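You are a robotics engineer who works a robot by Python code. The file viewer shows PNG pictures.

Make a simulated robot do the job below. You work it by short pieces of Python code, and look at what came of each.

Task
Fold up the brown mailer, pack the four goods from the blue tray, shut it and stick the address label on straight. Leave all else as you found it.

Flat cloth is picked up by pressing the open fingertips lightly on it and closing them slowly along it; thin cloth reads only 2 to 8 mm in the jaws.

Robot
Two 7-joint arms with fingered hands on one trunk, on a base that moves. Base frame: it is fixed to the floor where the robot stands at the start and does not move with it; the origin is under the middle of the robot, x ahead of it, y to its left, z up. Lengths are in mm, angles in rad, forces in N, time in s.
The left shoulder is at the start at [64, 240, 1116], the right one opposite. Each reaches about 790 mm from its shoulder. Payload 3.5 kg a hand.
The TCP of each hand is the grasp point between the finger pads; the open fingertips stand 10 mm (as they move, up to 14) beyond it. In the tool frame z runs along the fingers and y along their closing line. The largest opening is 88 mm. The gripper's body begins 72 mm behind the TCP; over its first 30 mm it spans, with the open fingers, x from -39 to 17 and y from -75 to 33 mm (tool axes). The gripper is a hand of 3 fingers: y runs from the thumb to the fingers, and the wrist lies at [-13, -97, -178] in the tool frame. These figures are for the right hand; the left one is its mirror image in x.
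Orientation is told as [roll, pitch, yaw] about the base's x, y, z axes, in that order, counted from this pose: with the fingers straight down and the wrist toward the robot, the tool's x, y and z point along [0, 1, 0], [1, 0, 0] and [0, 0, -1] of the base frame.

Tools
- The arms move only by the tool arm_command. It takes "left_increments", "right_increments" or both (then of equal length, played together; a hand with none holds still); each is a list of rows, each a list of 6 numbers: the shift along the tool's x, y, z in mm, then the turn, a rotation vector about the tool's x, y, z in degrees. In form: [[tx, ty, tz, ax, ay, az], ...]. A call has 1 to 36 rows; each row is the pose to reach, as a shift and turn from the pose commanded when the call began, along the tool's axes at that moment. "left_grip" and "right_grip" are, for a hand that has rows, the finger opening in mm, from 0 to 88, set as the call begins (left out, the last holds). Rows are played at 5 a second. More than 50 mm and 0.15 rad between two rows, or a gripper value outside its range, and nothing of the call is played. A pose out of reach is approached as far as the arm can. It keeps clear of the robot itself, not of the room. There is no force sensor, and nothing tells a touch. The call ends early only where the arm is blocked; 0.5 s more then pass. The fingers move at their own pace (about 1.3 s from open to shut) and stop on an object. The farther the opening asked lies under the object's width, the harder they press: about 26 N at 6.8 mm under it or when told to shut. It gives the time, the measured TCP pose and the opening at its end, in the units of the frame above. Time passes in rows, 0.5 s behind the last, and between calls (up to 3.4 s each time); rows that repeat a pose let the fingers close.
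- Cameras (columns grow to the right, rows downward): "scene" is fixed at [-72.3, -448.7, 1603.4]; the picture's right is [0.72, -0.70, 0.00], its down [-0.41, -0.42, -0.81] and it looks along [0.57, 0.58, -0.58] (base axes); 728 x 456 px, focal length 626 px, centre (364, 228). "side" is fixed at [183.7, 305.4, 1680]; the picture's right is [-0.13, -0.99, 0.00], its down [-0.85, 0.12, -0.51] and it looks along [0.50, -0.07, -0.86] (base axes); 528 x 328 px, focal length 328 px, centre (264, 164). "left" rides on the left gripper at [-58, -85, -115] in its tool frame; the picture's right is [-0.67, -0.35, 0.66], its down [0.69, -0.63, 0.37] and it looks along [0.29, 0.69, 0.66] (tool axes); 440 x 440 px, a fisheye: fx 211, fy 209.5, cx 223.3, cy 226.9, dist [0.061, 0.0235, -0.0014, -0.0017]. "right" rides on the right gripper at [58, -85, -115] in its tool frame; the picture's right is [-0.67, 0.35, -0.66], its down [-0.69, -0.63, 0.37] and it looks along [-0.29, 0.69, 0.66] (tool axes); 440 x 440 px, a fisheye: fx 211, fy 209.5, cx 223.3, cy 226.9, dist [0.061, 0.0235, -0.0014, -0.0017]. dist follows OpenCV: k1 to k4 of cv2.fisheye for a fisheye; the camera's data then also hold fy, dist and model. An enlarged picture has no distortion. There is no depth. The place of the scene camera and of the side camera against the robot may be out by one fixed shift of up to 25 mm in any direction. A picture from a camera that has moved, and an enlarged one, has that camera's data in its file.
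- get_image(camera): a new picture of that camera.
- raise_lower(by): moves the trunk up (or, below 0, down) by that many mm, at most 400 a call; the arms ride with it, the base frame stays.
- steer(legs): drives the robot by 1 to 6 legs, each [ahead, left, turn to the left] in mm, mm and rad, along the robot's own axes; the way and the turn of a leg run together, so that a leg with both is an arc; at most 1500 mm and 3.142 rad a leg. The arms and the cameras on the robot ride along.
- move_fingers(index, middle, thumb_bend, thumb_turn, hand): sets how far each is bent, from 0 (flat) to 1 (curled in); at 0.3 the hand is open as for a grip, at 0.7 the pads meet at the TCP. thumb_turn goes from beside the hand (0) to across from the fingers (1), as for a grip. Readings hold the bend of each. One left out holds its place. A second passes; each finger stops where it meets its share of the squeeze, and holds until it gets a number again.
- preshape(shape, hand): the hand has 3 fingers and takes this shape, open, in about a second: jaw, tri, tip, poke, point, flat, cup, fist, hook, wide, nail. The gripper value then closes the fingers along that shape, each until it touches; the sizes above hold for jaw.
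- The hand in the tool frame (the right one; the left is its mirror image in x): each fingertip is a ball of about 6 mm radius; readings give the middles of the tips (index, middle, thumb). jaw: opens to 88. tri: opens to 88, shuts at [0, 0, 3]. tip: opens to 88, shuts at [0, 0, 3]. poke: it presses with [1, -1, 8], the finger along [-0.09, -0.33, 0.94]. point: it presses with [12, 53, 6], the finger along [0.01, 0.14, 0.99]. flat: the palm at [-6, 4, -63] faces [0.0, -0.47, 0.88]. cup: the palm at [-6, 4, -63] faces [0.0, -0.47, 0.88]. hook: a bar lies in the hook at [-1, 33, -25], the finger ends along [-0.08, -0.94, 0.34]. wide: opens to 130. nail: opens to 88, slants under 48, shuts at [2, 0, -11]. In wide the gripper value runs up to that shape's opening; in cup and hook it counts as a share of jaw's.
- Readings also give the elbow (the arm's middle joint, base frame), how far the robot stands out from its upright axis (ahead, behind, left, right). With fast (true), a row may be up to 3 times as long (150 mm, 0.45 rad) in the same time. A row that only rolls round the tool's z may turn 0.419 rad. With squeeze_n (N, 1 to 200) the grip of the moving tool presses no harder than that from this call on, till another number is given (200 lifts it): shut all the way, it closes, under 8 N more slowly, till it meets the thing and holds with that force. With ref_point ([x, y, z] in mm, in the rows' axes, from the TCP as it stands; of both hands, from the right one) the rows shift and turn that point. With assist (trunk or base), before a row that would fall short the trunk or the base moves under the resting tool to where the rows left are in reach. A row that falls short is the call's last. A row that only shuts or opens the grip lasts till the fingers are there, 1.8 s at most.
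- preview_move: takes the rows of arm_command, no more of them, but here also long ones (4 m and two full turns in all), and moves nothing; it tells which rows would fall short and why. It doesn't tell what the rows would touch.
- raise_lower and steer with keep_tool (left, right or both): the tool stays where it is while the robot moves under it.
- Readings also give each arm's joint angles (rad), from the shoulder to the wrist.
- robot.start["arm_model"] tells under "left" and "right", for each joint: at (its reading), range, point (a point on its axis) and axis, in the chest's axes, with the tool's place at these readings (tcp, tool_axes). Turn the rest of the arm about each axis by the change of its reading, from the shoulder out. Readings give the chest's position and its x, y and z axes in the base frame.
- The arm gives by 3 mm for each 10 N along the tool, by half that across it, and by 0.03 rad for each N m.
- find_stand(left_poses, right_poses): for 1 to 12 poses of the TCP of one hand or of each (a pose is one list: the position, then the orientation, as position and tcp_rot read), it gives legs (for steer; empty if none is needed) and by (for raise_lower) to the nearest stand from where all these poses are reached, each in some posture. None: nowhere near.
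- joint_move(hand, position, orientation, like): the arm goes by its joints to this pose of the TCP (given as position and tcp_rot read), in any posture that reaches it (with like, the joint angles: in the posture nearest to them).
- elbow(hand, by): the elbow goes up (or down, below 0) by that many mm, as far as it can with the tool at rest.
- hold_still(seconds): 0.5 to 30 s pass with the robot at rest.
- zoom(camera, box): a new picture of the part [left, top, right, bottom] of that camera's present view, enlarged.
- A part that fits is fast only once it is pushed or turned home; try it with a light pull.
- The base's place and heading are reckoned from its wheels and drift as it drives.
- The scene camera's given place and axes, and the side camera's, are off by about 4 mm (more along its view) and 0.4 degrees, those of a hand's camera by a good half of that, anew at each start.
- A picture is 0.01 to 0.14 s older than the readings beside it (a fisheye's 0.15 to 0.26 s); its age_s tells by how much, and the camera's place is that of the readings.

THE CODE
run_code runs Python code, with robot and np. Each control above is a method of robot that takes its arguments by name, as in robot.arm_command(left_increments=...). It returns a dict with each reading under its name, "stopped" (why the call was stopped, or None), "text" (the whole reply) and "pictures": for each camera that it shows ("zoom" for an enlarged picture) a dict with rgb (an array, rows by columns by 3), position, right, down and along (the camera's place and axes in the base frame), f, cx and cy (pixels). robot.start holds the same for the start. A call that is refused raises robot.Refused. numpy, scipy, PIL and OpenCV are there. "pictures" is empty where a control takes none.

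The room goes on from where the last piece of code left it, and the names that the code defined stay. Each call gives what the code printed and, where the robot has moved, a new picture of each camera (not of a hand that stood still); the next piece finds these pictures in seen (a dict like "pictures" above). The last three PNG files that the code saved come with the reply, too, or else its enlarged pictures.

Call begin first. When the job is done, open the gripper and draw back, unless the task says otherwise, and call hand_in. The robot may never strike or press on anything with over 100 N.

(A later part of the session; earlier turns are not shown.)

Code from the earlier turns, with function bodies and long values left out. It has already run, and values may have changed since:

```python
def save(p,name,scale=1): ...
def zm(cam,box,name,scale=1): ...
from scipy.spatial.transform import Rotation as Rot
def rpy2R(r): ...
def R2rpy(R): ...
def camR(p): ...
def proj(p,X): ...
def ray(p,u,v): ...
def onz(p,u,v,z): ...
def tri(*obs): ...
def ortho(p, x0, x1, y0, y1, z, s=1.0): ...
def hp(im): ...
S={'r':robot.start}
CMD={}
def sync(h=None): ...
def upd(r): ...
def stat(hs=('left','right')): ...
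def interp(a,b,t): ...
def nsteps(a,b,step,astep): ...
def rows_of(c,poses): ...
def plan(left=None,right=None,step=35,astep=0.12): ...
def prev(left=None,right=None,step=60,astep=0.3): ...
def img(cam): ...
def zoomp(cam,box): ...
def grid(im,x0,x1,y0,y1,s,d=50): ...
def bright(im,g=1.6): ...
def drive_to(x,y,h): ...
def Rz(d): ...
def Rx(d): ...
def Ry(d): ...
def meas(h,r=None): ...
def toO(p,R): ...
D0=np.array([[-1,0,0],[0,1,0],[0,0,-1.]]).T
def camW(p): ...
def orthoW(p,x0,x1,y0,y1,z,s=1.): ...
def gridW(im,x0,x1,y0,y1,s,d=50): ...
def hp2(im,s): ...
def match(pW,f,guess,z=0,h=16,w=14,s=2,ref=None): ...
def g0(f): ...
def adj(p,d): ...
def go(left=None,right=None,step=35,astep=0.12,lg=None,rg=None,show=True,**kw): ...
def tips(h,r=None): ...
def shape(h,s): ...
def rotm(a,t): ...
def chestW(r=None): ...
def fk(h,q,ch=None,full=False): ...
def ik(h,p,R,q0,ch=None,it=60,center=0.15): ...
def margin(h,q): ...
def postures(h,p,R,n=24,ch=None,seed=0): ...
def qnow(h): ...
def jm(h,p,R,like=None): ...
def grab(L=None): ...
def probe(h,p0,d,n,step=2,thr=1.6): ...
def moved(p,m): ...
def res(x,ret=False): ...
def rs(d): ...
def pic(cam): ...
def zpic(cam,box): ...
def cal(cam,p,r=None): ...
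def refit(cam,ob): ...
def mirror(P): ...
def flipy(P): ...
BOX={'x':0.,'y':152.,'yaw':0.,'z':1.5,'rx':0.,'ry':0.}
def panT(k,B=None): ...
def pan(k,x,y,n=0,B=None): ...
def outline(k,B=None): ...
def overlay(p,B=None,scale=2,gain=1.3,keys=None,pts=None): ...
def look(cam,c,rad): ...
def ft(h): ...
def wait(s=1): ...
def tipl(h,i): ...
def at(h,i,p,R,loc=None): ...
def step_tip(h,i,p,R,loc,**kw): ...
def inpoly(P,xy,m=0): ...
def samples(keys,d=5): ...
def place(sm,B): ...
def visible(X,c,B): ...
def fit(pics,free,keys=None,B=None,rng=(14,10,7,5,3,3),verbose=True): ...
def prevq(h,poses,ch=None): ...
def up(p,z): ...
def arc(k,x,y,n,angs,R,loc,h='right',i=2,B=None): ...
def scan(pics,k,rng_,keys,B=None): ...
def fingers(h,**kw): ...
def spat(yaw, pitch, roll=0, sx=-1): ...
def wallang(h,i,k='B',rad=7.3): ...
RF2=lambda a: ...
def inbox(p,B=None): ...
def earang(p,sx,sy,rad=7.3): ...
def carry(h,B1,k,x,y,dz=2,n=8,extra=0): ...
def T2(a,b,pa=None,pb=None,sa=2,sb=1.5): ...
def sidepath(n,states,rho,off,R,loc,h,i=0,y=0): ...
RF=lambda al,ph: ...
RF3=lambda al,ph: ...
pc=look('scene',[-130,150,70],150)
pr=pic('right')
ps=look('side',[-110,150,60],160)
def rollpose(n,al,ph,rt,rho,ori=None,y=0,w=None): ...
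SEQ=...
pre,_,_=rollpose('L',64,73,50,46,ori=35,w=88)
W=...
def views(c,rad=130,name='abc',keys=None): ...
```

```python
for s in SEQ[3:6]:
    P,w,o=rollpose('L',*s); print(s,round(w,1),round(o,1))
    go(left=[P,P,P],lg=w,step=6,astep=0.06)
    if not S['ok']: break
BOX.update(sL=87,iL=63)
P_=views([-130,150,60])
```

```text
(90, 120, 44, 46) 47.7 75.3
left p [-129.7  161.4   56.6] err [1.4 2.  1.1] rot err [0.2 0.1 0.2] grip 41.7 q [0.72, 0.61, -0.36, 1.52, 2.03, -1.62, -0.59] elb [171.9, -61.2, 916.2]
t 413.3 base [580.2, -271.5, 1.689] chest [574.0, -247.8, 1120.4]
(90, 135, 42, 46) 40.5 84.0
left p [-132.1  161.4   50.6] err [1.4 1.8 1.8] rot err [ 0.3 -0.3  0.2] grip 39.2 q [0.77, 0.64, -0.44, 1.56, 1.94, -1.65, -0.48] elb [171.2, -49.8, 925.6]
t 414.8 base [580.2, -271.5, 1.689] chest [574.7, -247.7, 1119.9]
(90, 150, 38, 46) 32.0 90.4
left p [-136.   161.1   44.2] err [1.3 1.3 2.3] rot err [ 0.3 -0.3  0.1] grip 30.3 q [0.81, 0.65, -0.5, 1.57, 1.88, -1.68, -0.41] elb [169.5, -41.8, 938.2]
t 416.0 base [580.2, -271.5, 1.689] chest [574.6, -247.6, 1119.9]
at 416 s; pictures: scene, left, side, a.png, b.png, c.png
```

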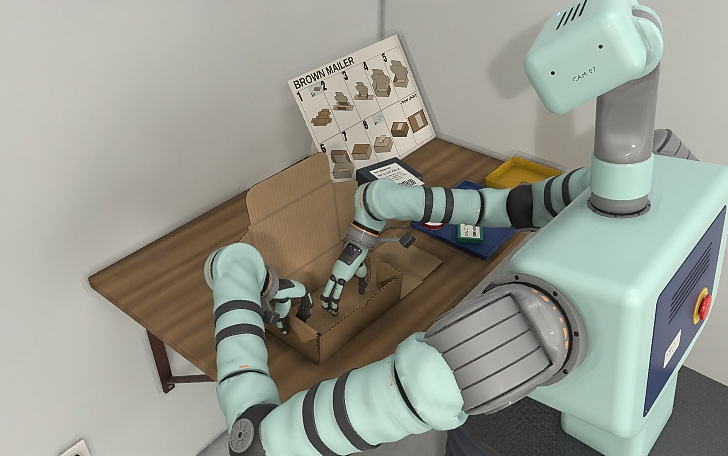

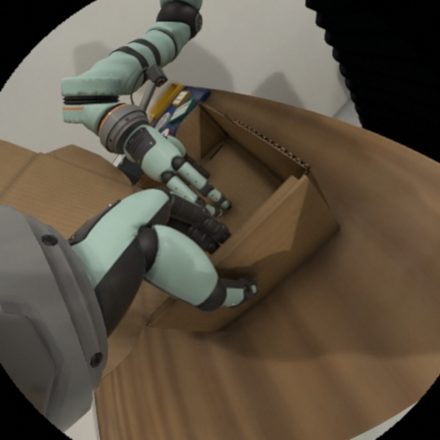

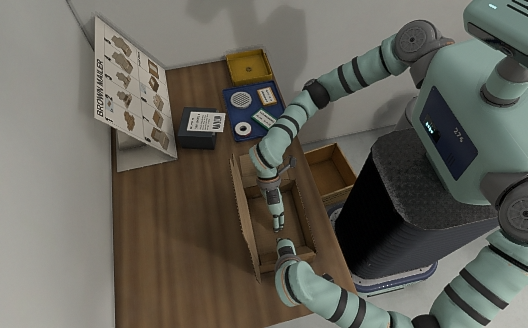

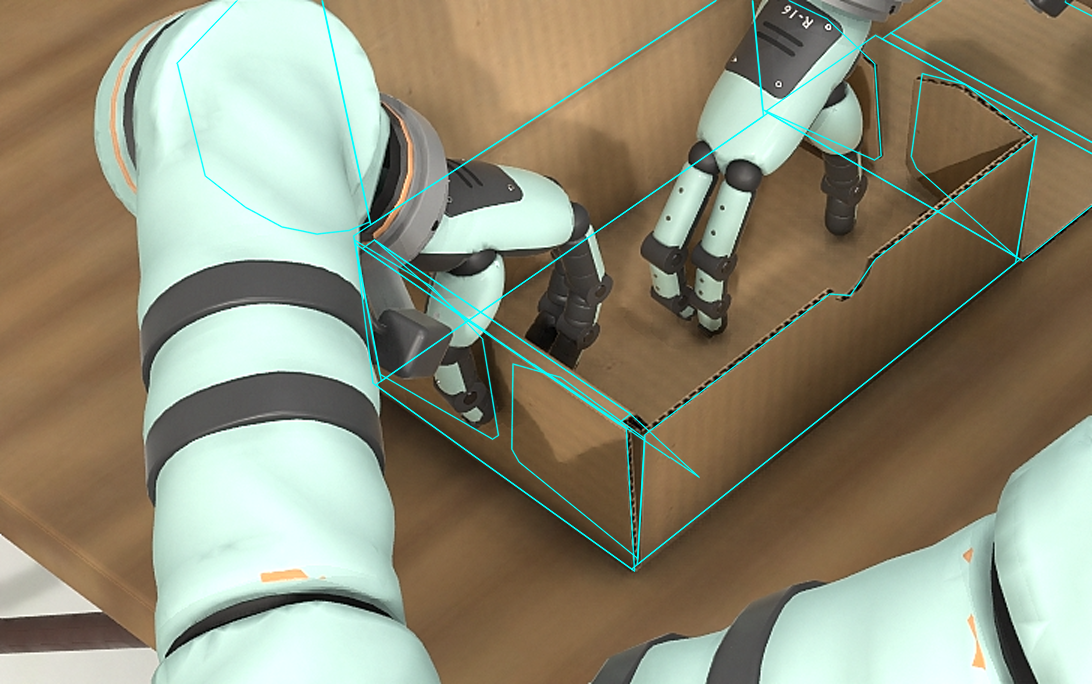

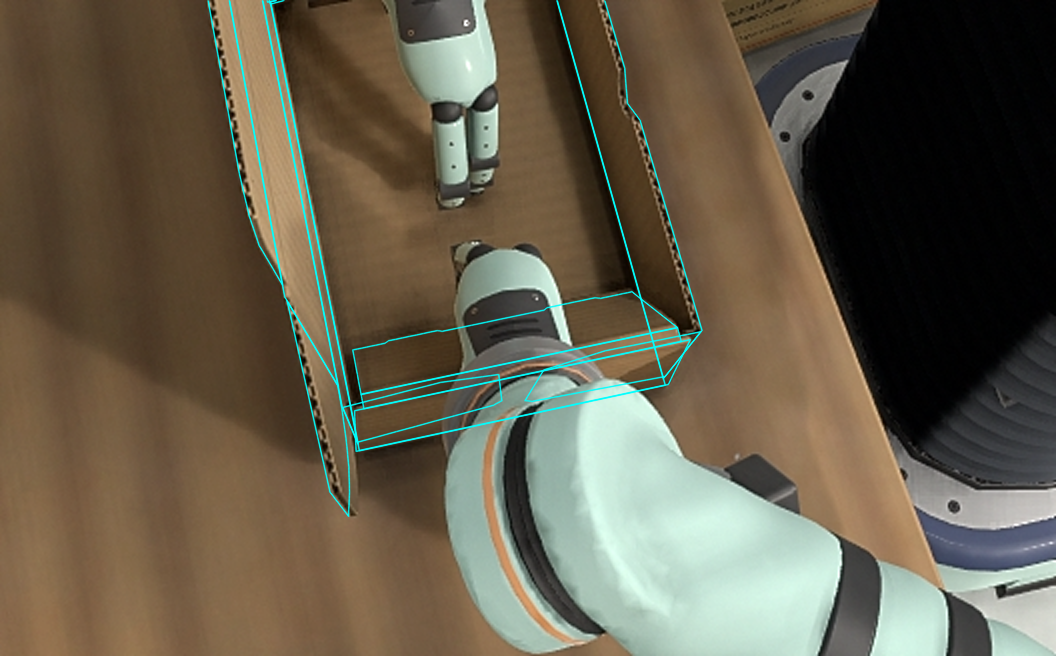

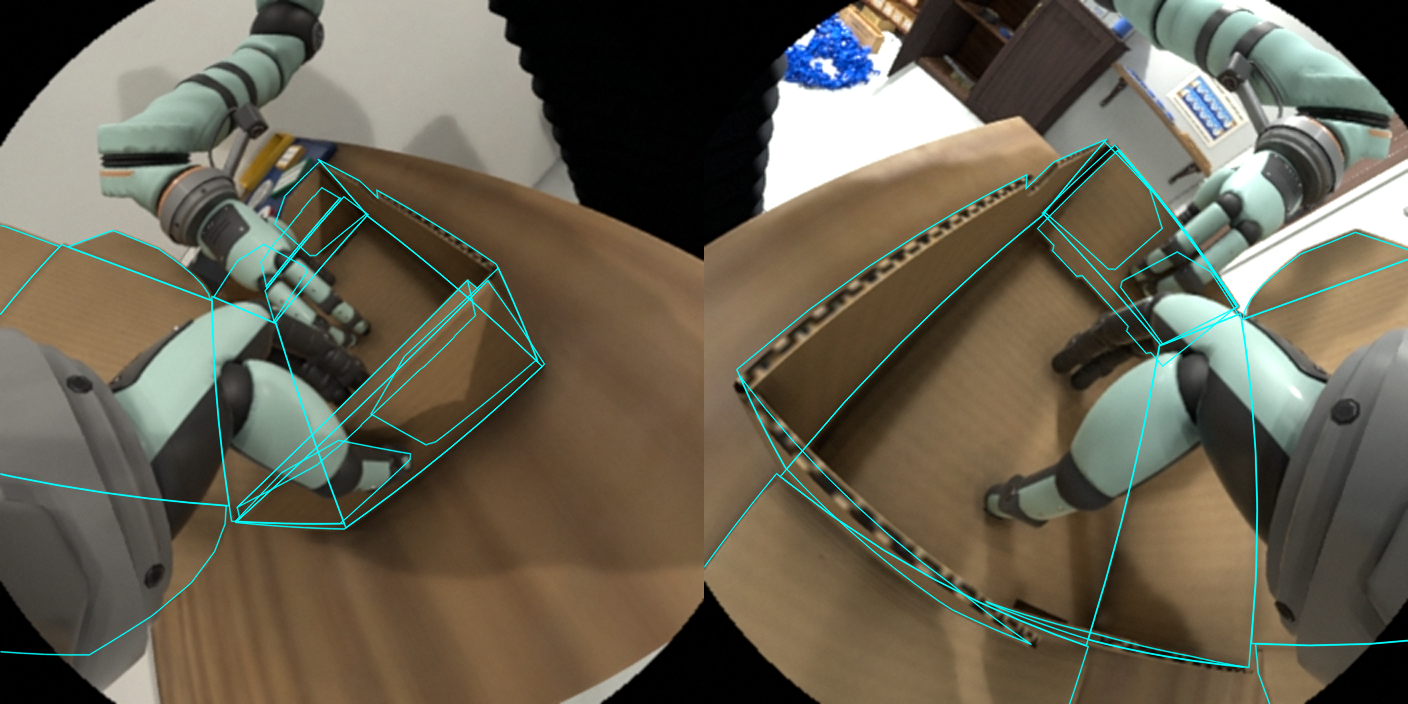

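```python
for s in SEQ[6:]:
    P,w,o=rollpose('L',*s); print(s,round(w,1),round(o,1))
    go(left=[P,P,P,P],lg=w,step=6,astep=0.06)
    if not S['ok']: break
BOX.update(sL=90,iL=90)
print(tips('left'))
P_=views([-130,150,60])
pz=look('right',[-145,165,15],90); save(np.hstack([bright(pz['rgb'],1.5) if False else overlay(pz,keys=[],gain=1.6)]),'c.png')
```

```text
(90, 165, 33, 47) 22.0 95.0
left p [-140.3  161.4   38.1] err [1.8 1.4 2.5] rot err [ 0.2 -0.3  0.3] grip 20.6 q [0.84, 0.66, -0.55, 1.57, 1.85, -1.71, -0.36] elb [171.1, -37.0, 941.9]
t 417.5 base [580.2, -271.5, 1.689] chest [573.7, -247.5, 1120.7]
(90, 180, 29, 47) 10.1 96.5
left p [-146.2  162.6   35. ] err [1.8 2.3 3.2] rot err [ 0.3 -0.4  0.3] grip 15.5 q [0.84, 0.66, -0.56, 1.57, 1.84, -1.71, -0.36] elb [167.0, -37.1, 941.9]
t 419.0 base [580.1, -271.5, 1.69] chest [573.9, -247.2, 1120.7]
[[-139.4  155.8   32.7]
 [-137.1  171.4   32.9]
 [-153.8  161.3   35.6]]
at 419 s; pictures: scene, left, side, a.png, b.png, c.png
```

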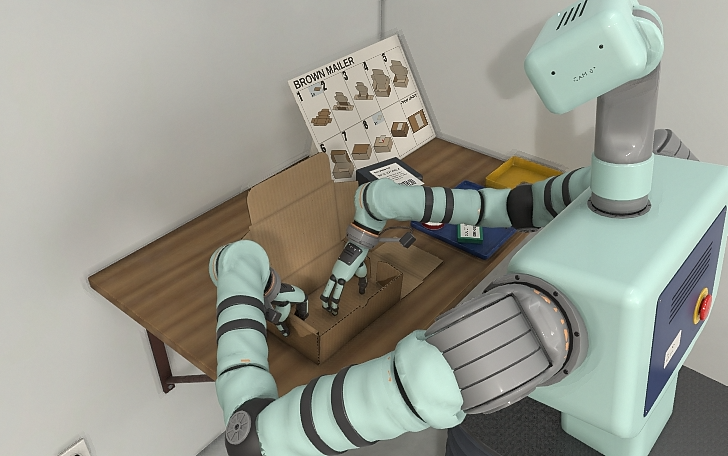

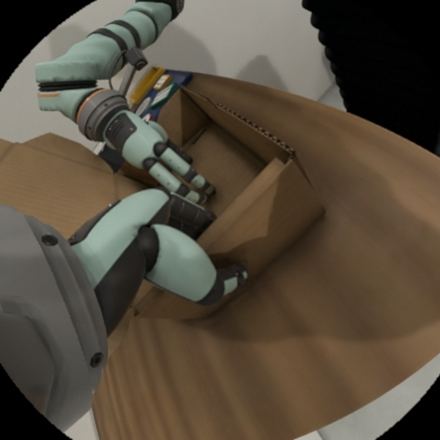

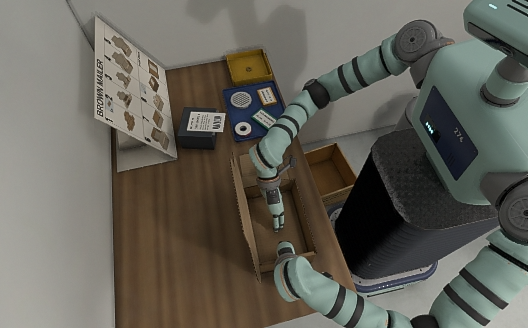

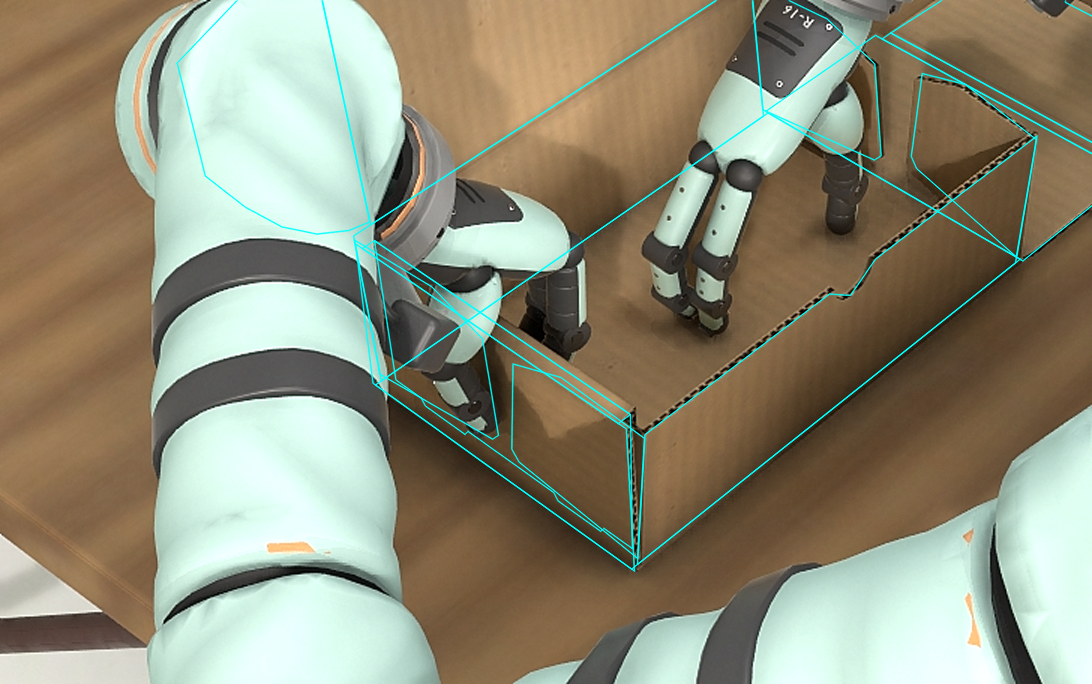

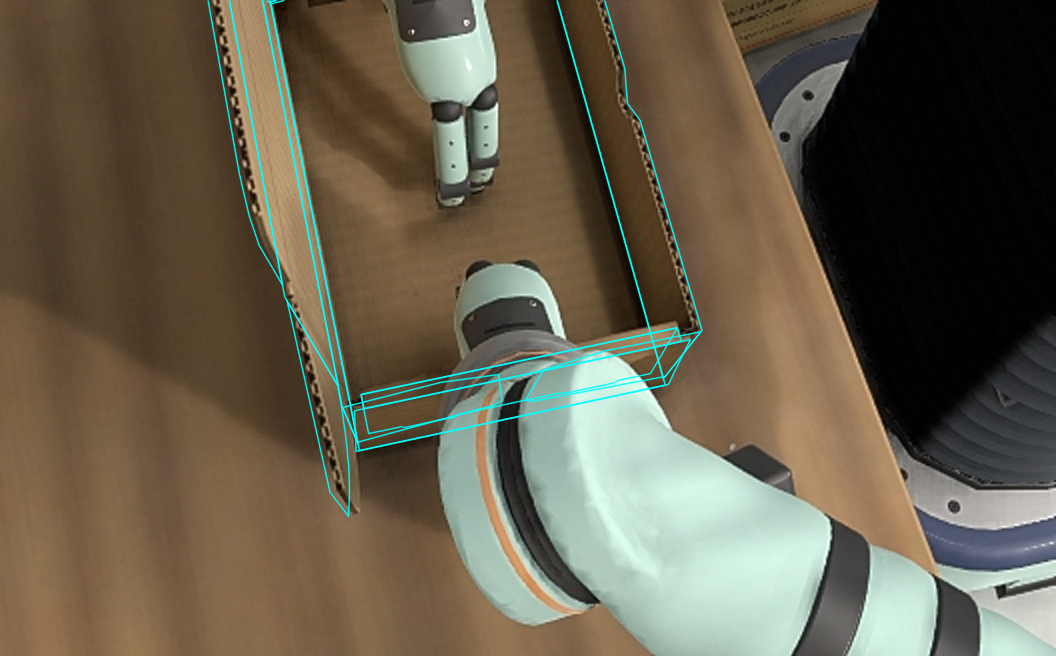

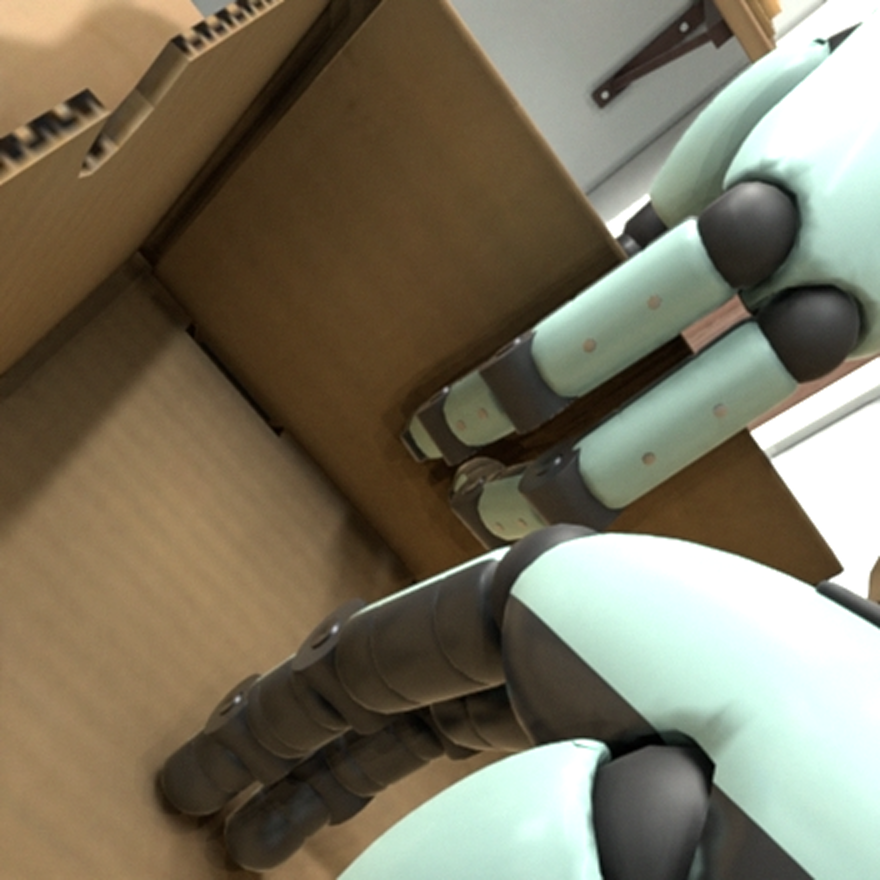

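```python
pz0=look('right',[-145,125,5],45)
go(left=[CMD['left']]*4,lg=36)
pz=look('right',[-145,125,5],45)
print(tips('left'))
P_=views([-130,150,60])
save(np.hstack([overlay(pz0,keys=[],gain=1.6),overlay(pz,keys=[],gain=1.6)]),'c.png')
```

```text
left p [-146.9  162.3   32.5] err [1.2 2.  0.7] rot err [ 0.1 -0.2  0.1] grip 36.5 q [0.83, 0.66, -0.56, 1.57, 1.83, -1.71, -0.36] elb [170.5, -37.0, 936.1]
t 421.2 base [580.2, -271.5, 1.689] chest [575.3, -247.3, 1120.2]
[[-124.9  156.7   27.3]
 [-123.6  171.    26.7]
 [-171.8  163.8   33.8]]
at 421 s; pictures: scene, left, side, a.png, b.png, c.png
```

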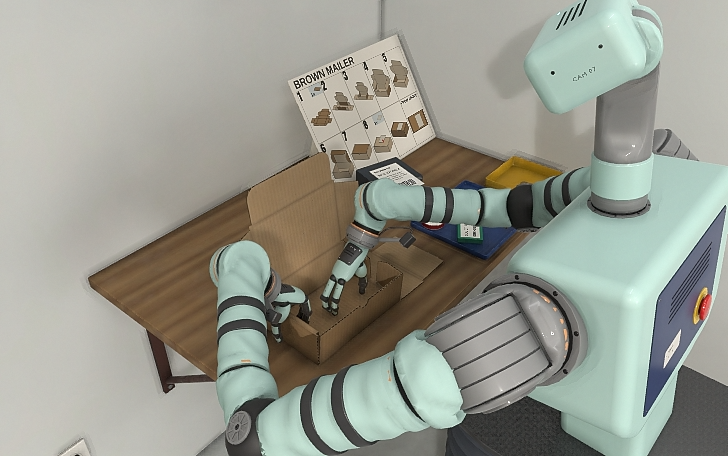

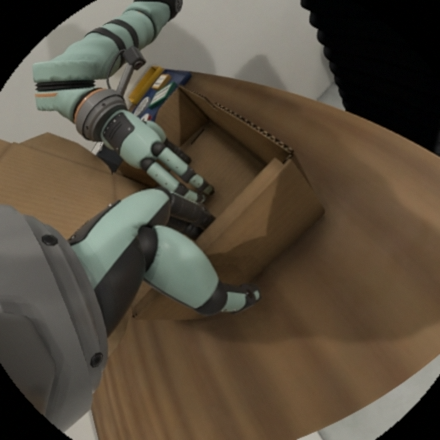

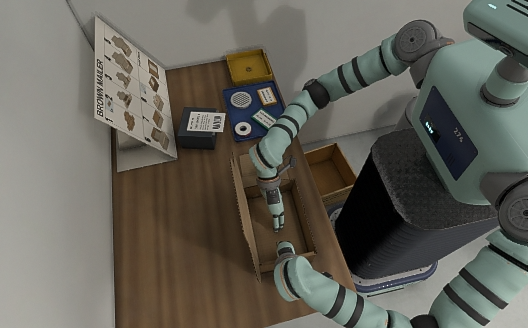

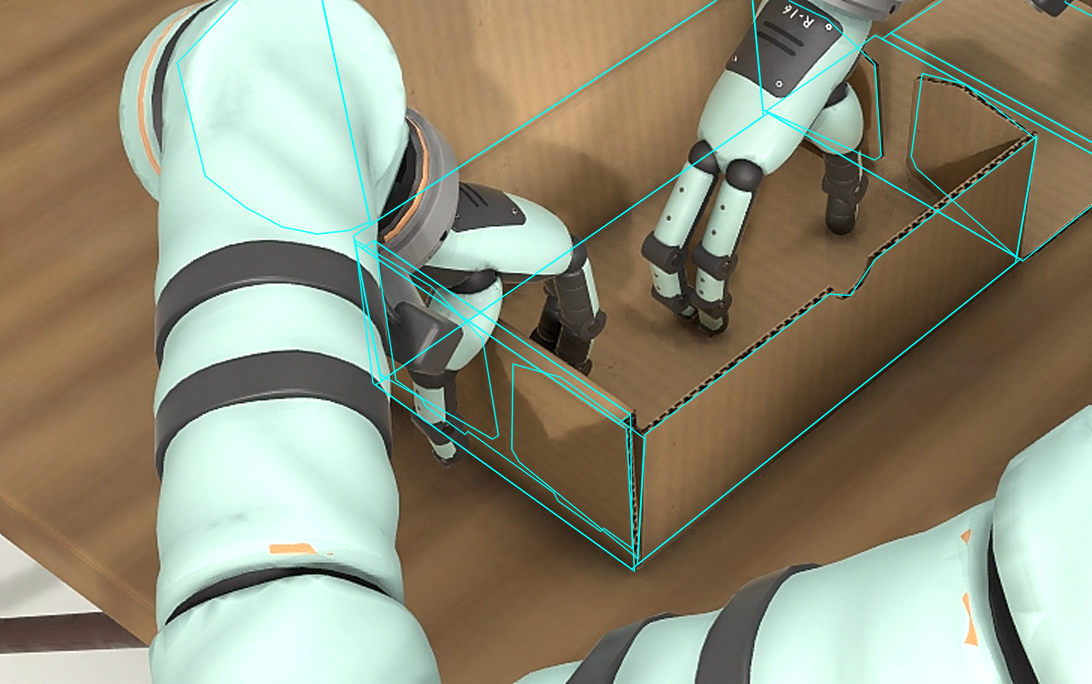

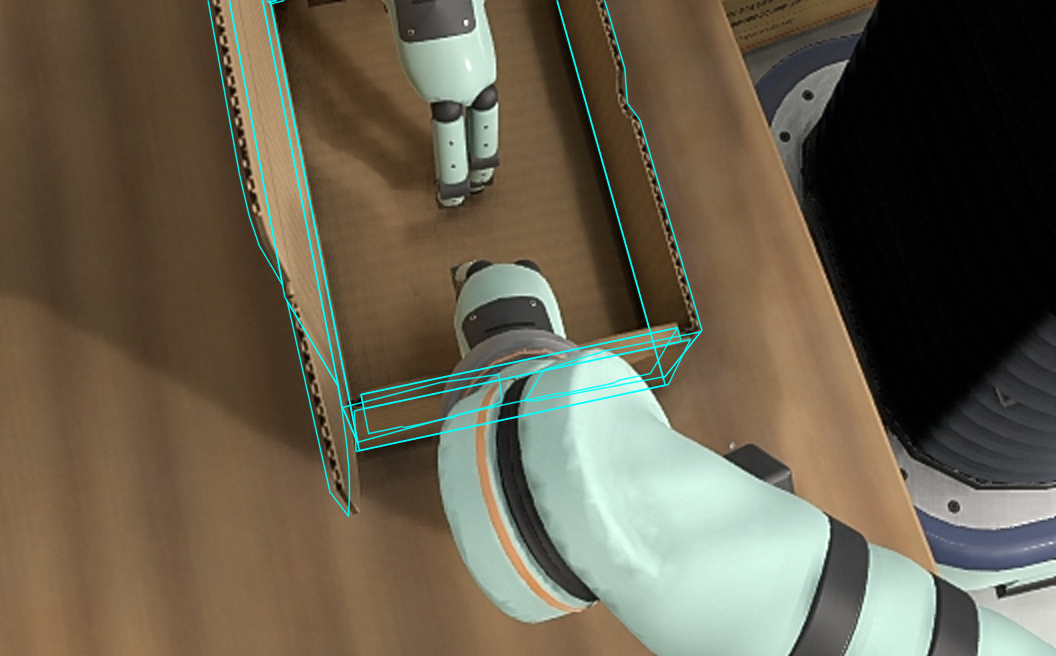

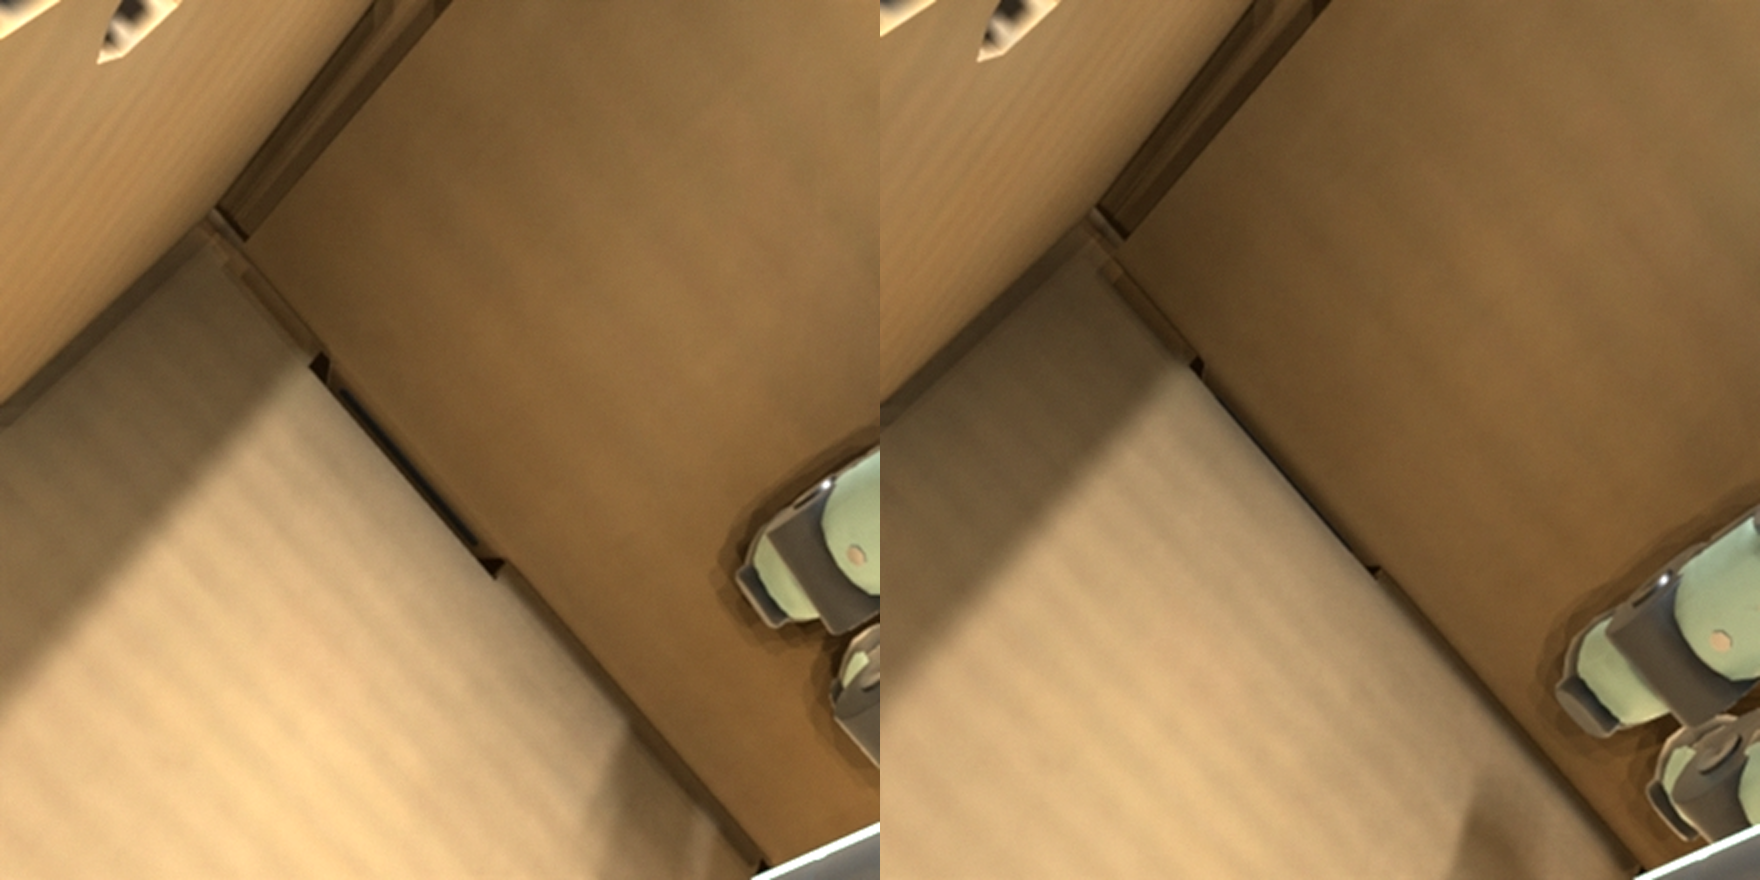

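```python
go(right=(up(CMD['right'][0],0) if False else CMD['right'][0]+[0,0,20],None),step=8)
go(left=(CMD['left'][0]+[0,0,70],None),right=(CMD['right'][0]+[0,0,110],None),step=20)
RI=np.array([10,80,-21.]); LI=np.array([-10,81,-21.])
R=spat(178,33)
tgt=at('right',0,[255,143,130],R,RI); print(tgt[0])
prevq('right',[(np.array([150,150,170.]),R),tgt,at('right',0,[195,143,42],R,RI),at('right',0,[60,143,130],spat(178,33),RI),at('right',0,[30,143,70],spat(178,62),RI)])
```

```text
right p [ -0.6 149.4  23.9] err [-1.6 -3.2  0.9] rot err [-0.1  0.2  0.1] grip 66.3 q [0.92, 0.43, -0.69, 1.5, 1.64, -1.5, -0.26] elb [847.1, 63.6, 926.4]
t 422.3 base [580.2, -271.5, 1.689] chest [575.1, -244.2, 1120.9]
left p [-146.   161.9  103.4] err [2.  1.6 1.6] rot err [-0.  -0.2  0.1] grip 36.5 q [0.95, 0.76, -0.57, 1.67, 2.0, -1.79, -0.19] elb [152.4, -20.4, 978.6]
right p [  0.6 150.2 133.3] err [-0.3 -2.5  0.3] rot err [-0.1  0.2  0.1] grip 66.3 q [1.11, 0.54, -0.68, 1.64, 1.85, -1.64, 0.0] elb [860.9, 102.2, 981.4]
t 424.6 base [580.2, -271.5, 1.689] chest [575.1, -243.9, 1120.9]
[336.8 150.1 116.1]
at 425 s; pictures: scene, right, left, side
```

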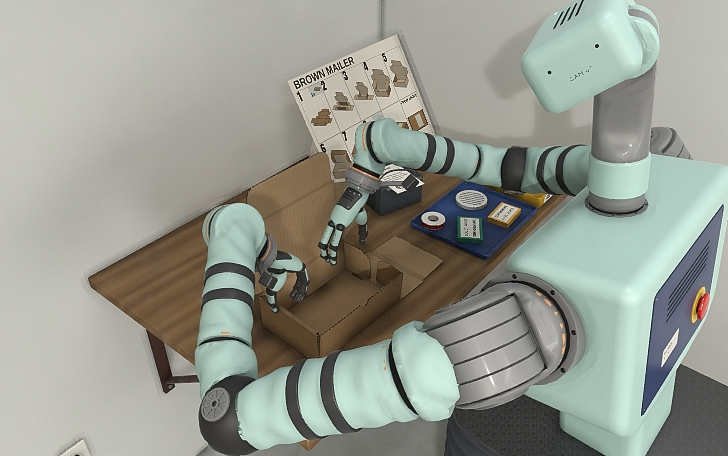

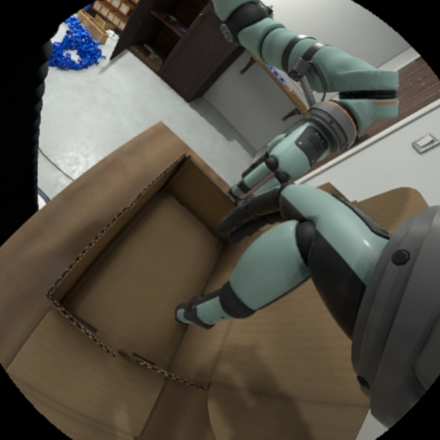

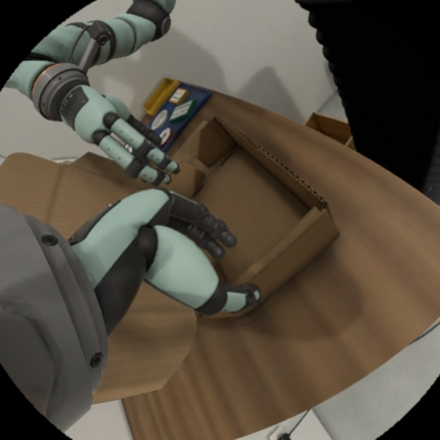

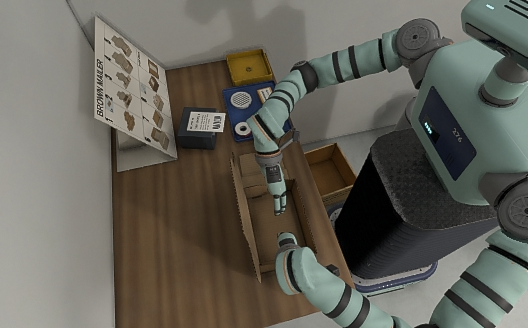

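```python
print(prevq('right',[(np.array([150,150,170.]),R),tgt,at('right',0,[195,143,42],R,RI),at('right',0,[60,143,130],spat(178,33),RI),at('right',0,[30,143,70],spat(178,62),RI)]))
P_=views([0,150,40],190)
```

```text
[(np.float64(0.68), np.float64(0.0)), (np.float64(0.51), np.float64(0.0)), (np.float64(0.78), np.float64(0.0)), (np.float64(0.8), np.float64(0.0)), (np.float64(0.9), np.float64(0.0))]
at 425 s; pictures: a.png, b.png, c.png
```

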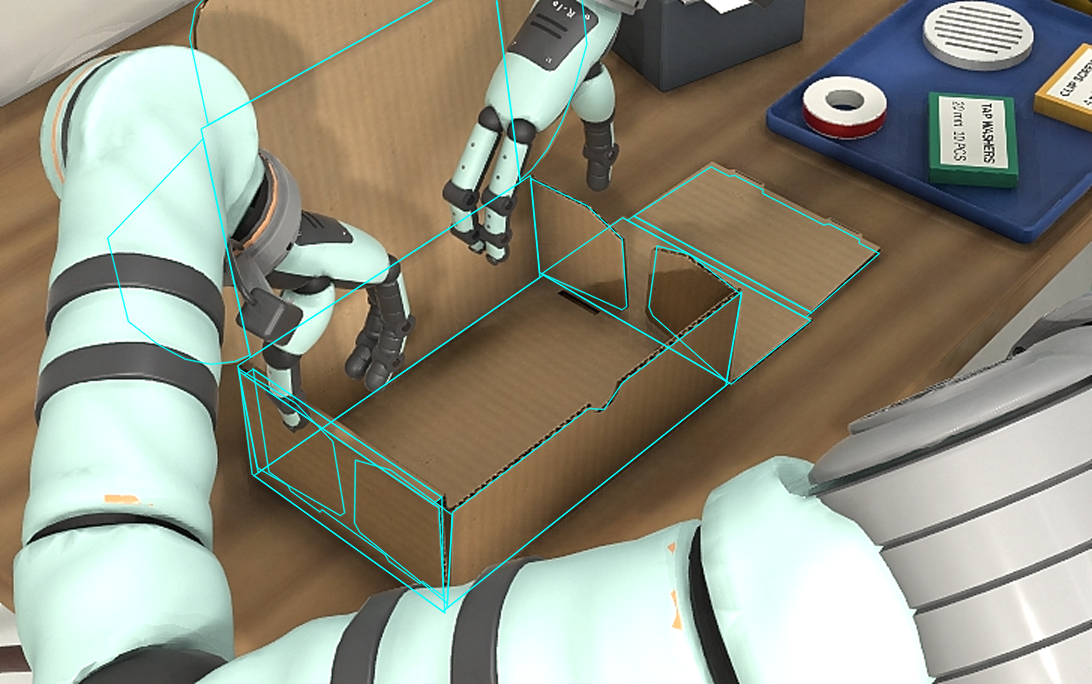

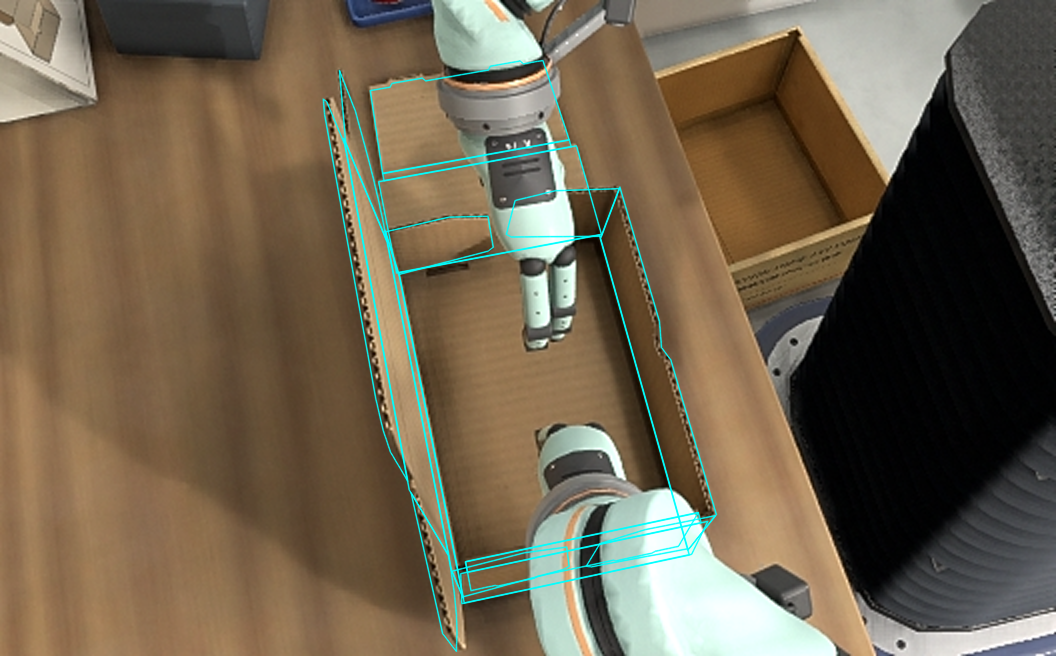

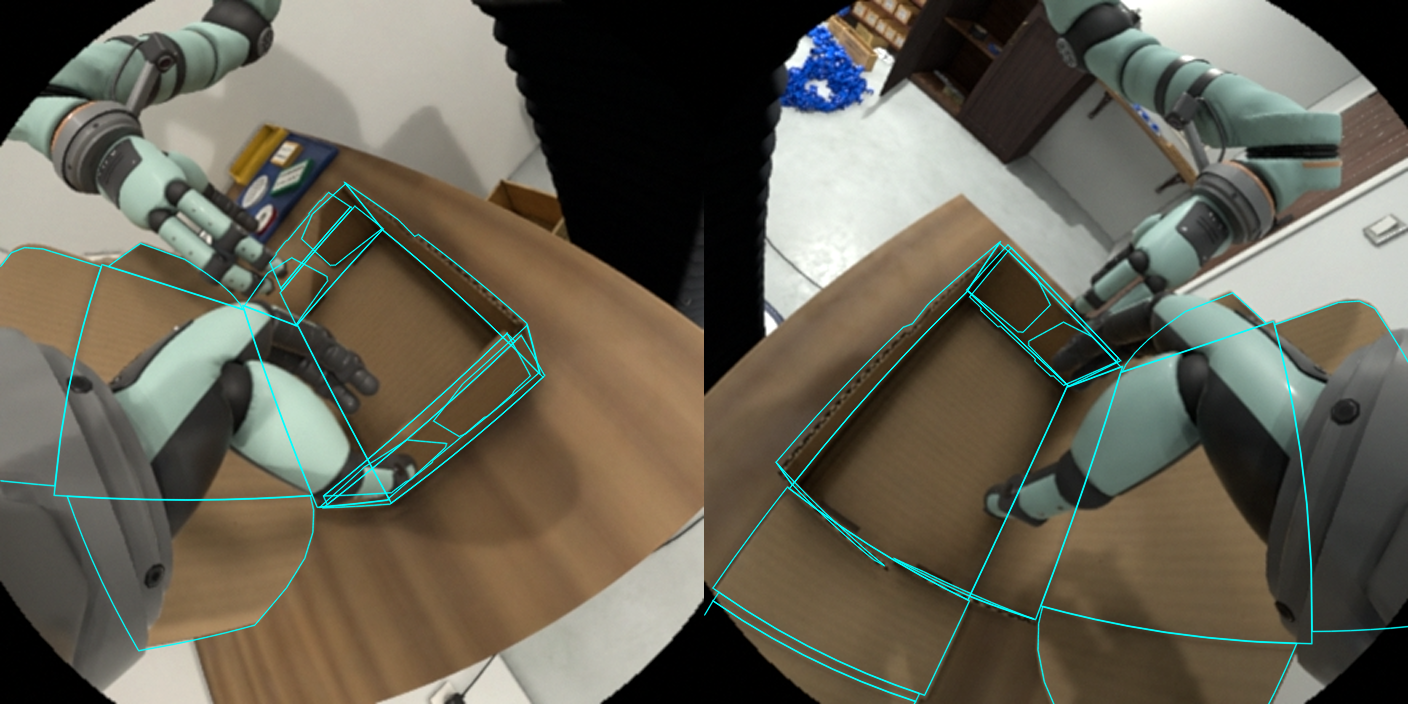

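```python
R=spat(178,33)
go(right=[(np.array([150,148,150.]),None),tgt])
fingers('right',index=0,middle=0.9,thumb_bend=0.1,thumb_turn=1)
print(tips('right'))
RL=Rz(BOX['yaw']-90)@D0
pw=pan('base',-109.5,0,0); pw[2]=48
go(left=[(pw+[0,0,50],RL),(pw,RL)],step=15)
P_=views([50,150,40],230)
```

```text
right p [338.4 148.3 115.1] err [ 1.6 -1.9 -1. ] rot err [-0.4  0.5 -0.1] grip 66.3 q [0.78, 1.08, -0.35, 1.43, 2.35, -1.96, -0.6] elb [1022.8, 21.3, 1017.1]
t 427.3 base [580.2, -271.5, 1.689] chest [575.2, -245.3, 1119.0]
right ([[10.3, 81.5, -21.5], [-8.1, -12.4, -31.7], [0.7, -63.8, -4.8]], [0.0, 0.9, 0.11, 0.96], 131.9)
[[252.4 143.7 129.5]
 [345.8 158.7 147. ]
 [398.8 147.7 124.4]]
left p [-145.9  160.6   48. ] err [ 0.9  0.4 -0. ] rot err [-0.  -0.2  0.2] grip 36.5 q [0.8, 0.68, -0.49, 1.59, 1.92, -1.69, -0.41] elb [162.6, -47.1, 936.7]
t 431.4 base [580.2, -271.5, 1.689] chest [575.6, -244.5, 1120.8]
at 431 s; pictures: scene, right, left, side, a.png, b.png, c.png
```

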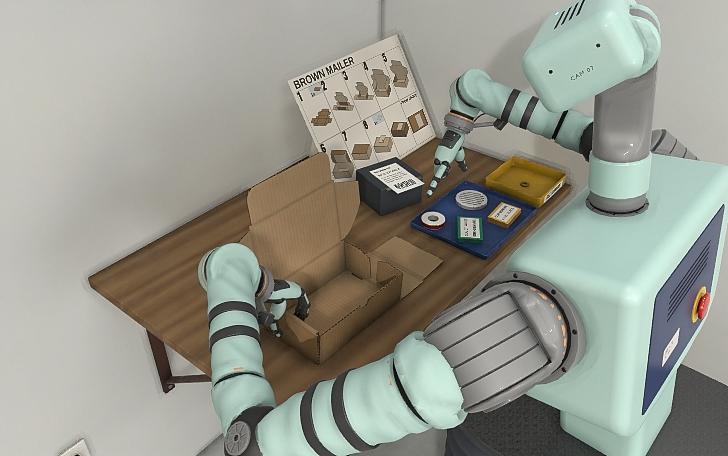

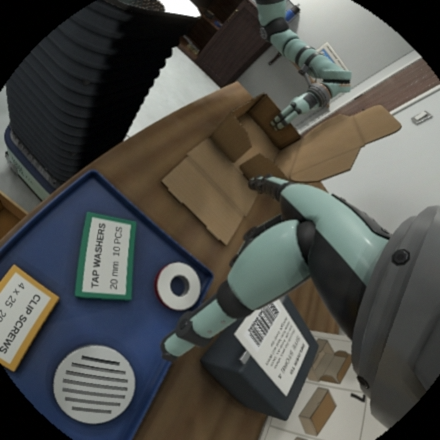

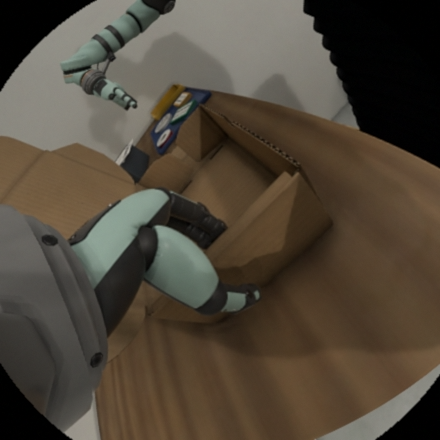

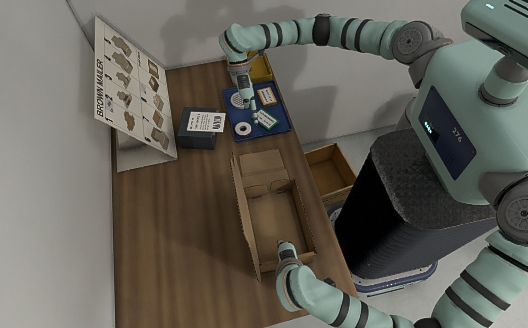

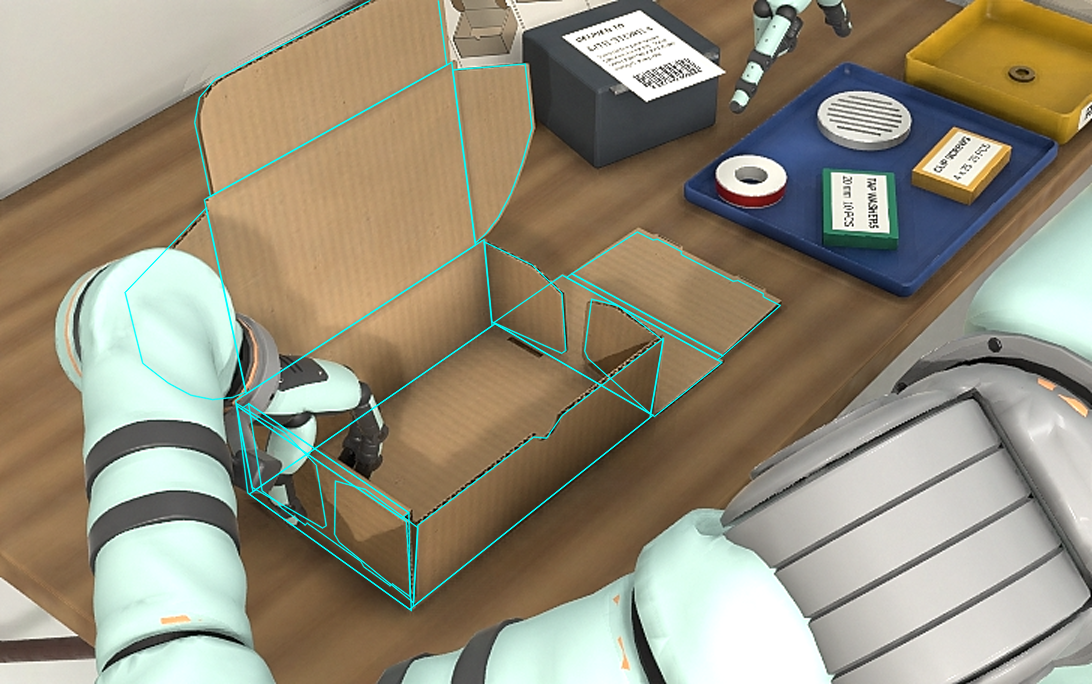

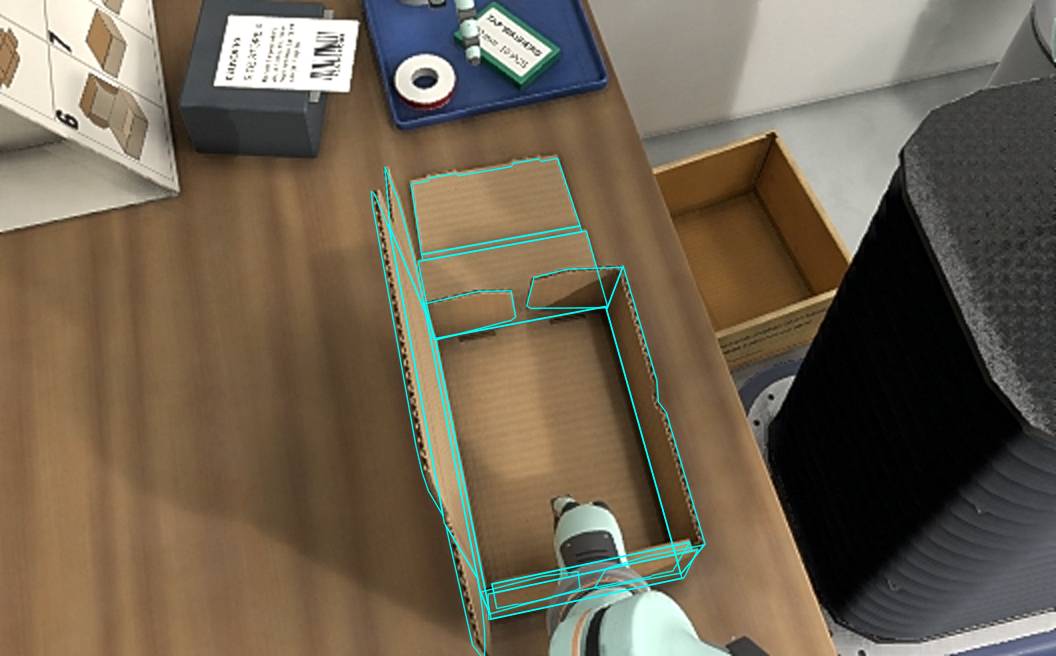

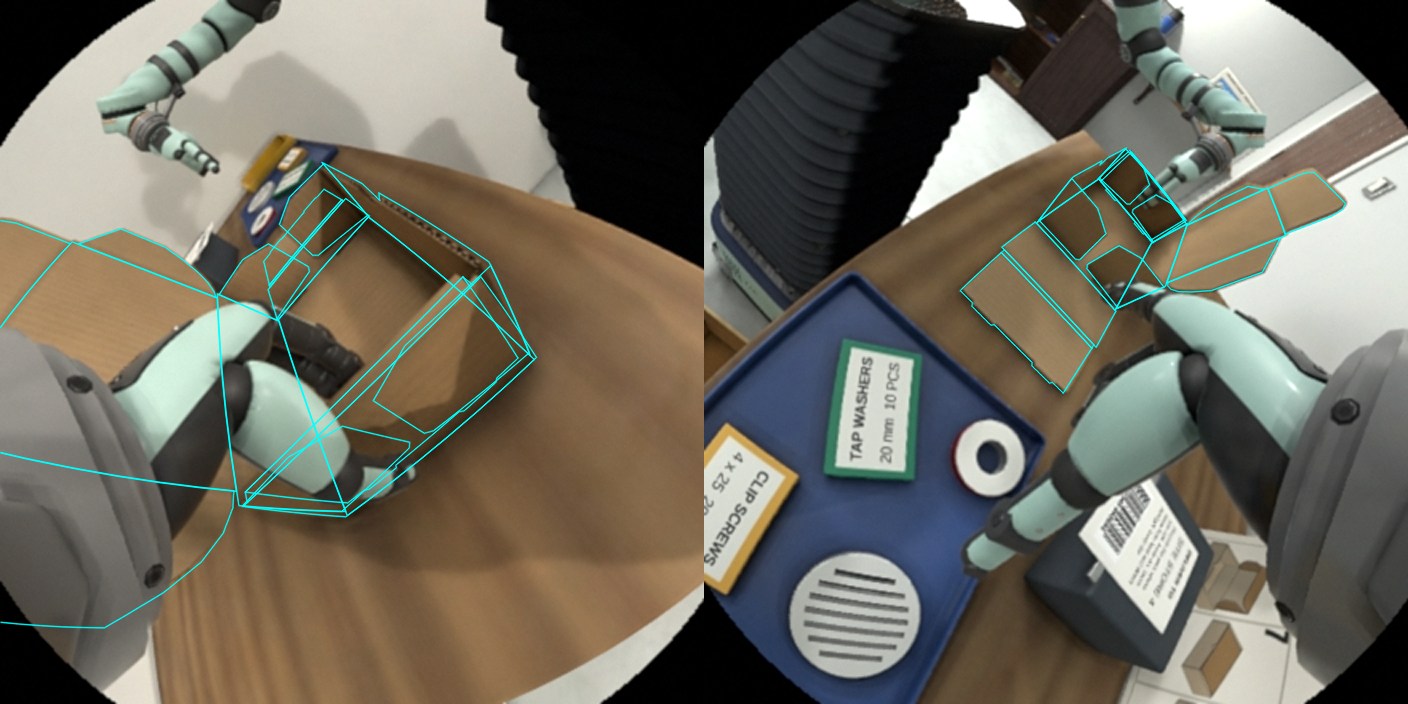

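```python
G1=P_+[look('scene',[400,110,10],130),look('side',[400,110,10],140),look('right',[400,110,10],120)]
go(left=[CMD['left']]*5,lg=0,squeeze_n=22)
print(tips('left'))
piv=pan('base',-114.5,0,0); piv[2]=0
ax=Rz(BOX['yaw'])@np.array([0,1.,0])
P0=CMD['left']
def tilt(a,dz=-2):
    Rr=Rot.from_rotvec(-np.radians(a)*ax).as_matrix()
    return (piv+Rr@(P0[0]-piv)+[0,0,dz],Rr@P0[1])
go(left=[tilt(a) for a in np.linspace(0,15,8)],step=6,astep=0.04)
P_=views([50,150,40],230)
```

```text
left p [-147.1  161.3   47.9] err [-0.3  1.1 -0.1] rot err [-0.  -0.2  0.2] grip 6.1 q [0.8, 0.68, -0.49, 1.58, 1.92, -1.69, -0.41] elb [163.1, -46.4, 939.9]
t 434.2 base [580.2, -271.5, 1.689] chest [575.5, -244.5, 1120.8]
[[-141.   157.4   44.7]
 [-139.8  170.2   45. ]
 [-157.1  162.3   45.8]]
left p [-158.2  162.7   47.7] err [1.2 1.9 2. ] rot err [ 0.1 -0.   0.1] grip 5.6 q [0.69, 0.66, -0.34, 1.5, 2.1, -1.64, -0.66] elb [160.6, -72.0, 919.3]
t 436.1 base [580.2, -271.5, 1.689] chest [575.7, -244.7, 1120.9]
at 436 s; pictures: scene, left, side, a.png, b.png, c.png
```

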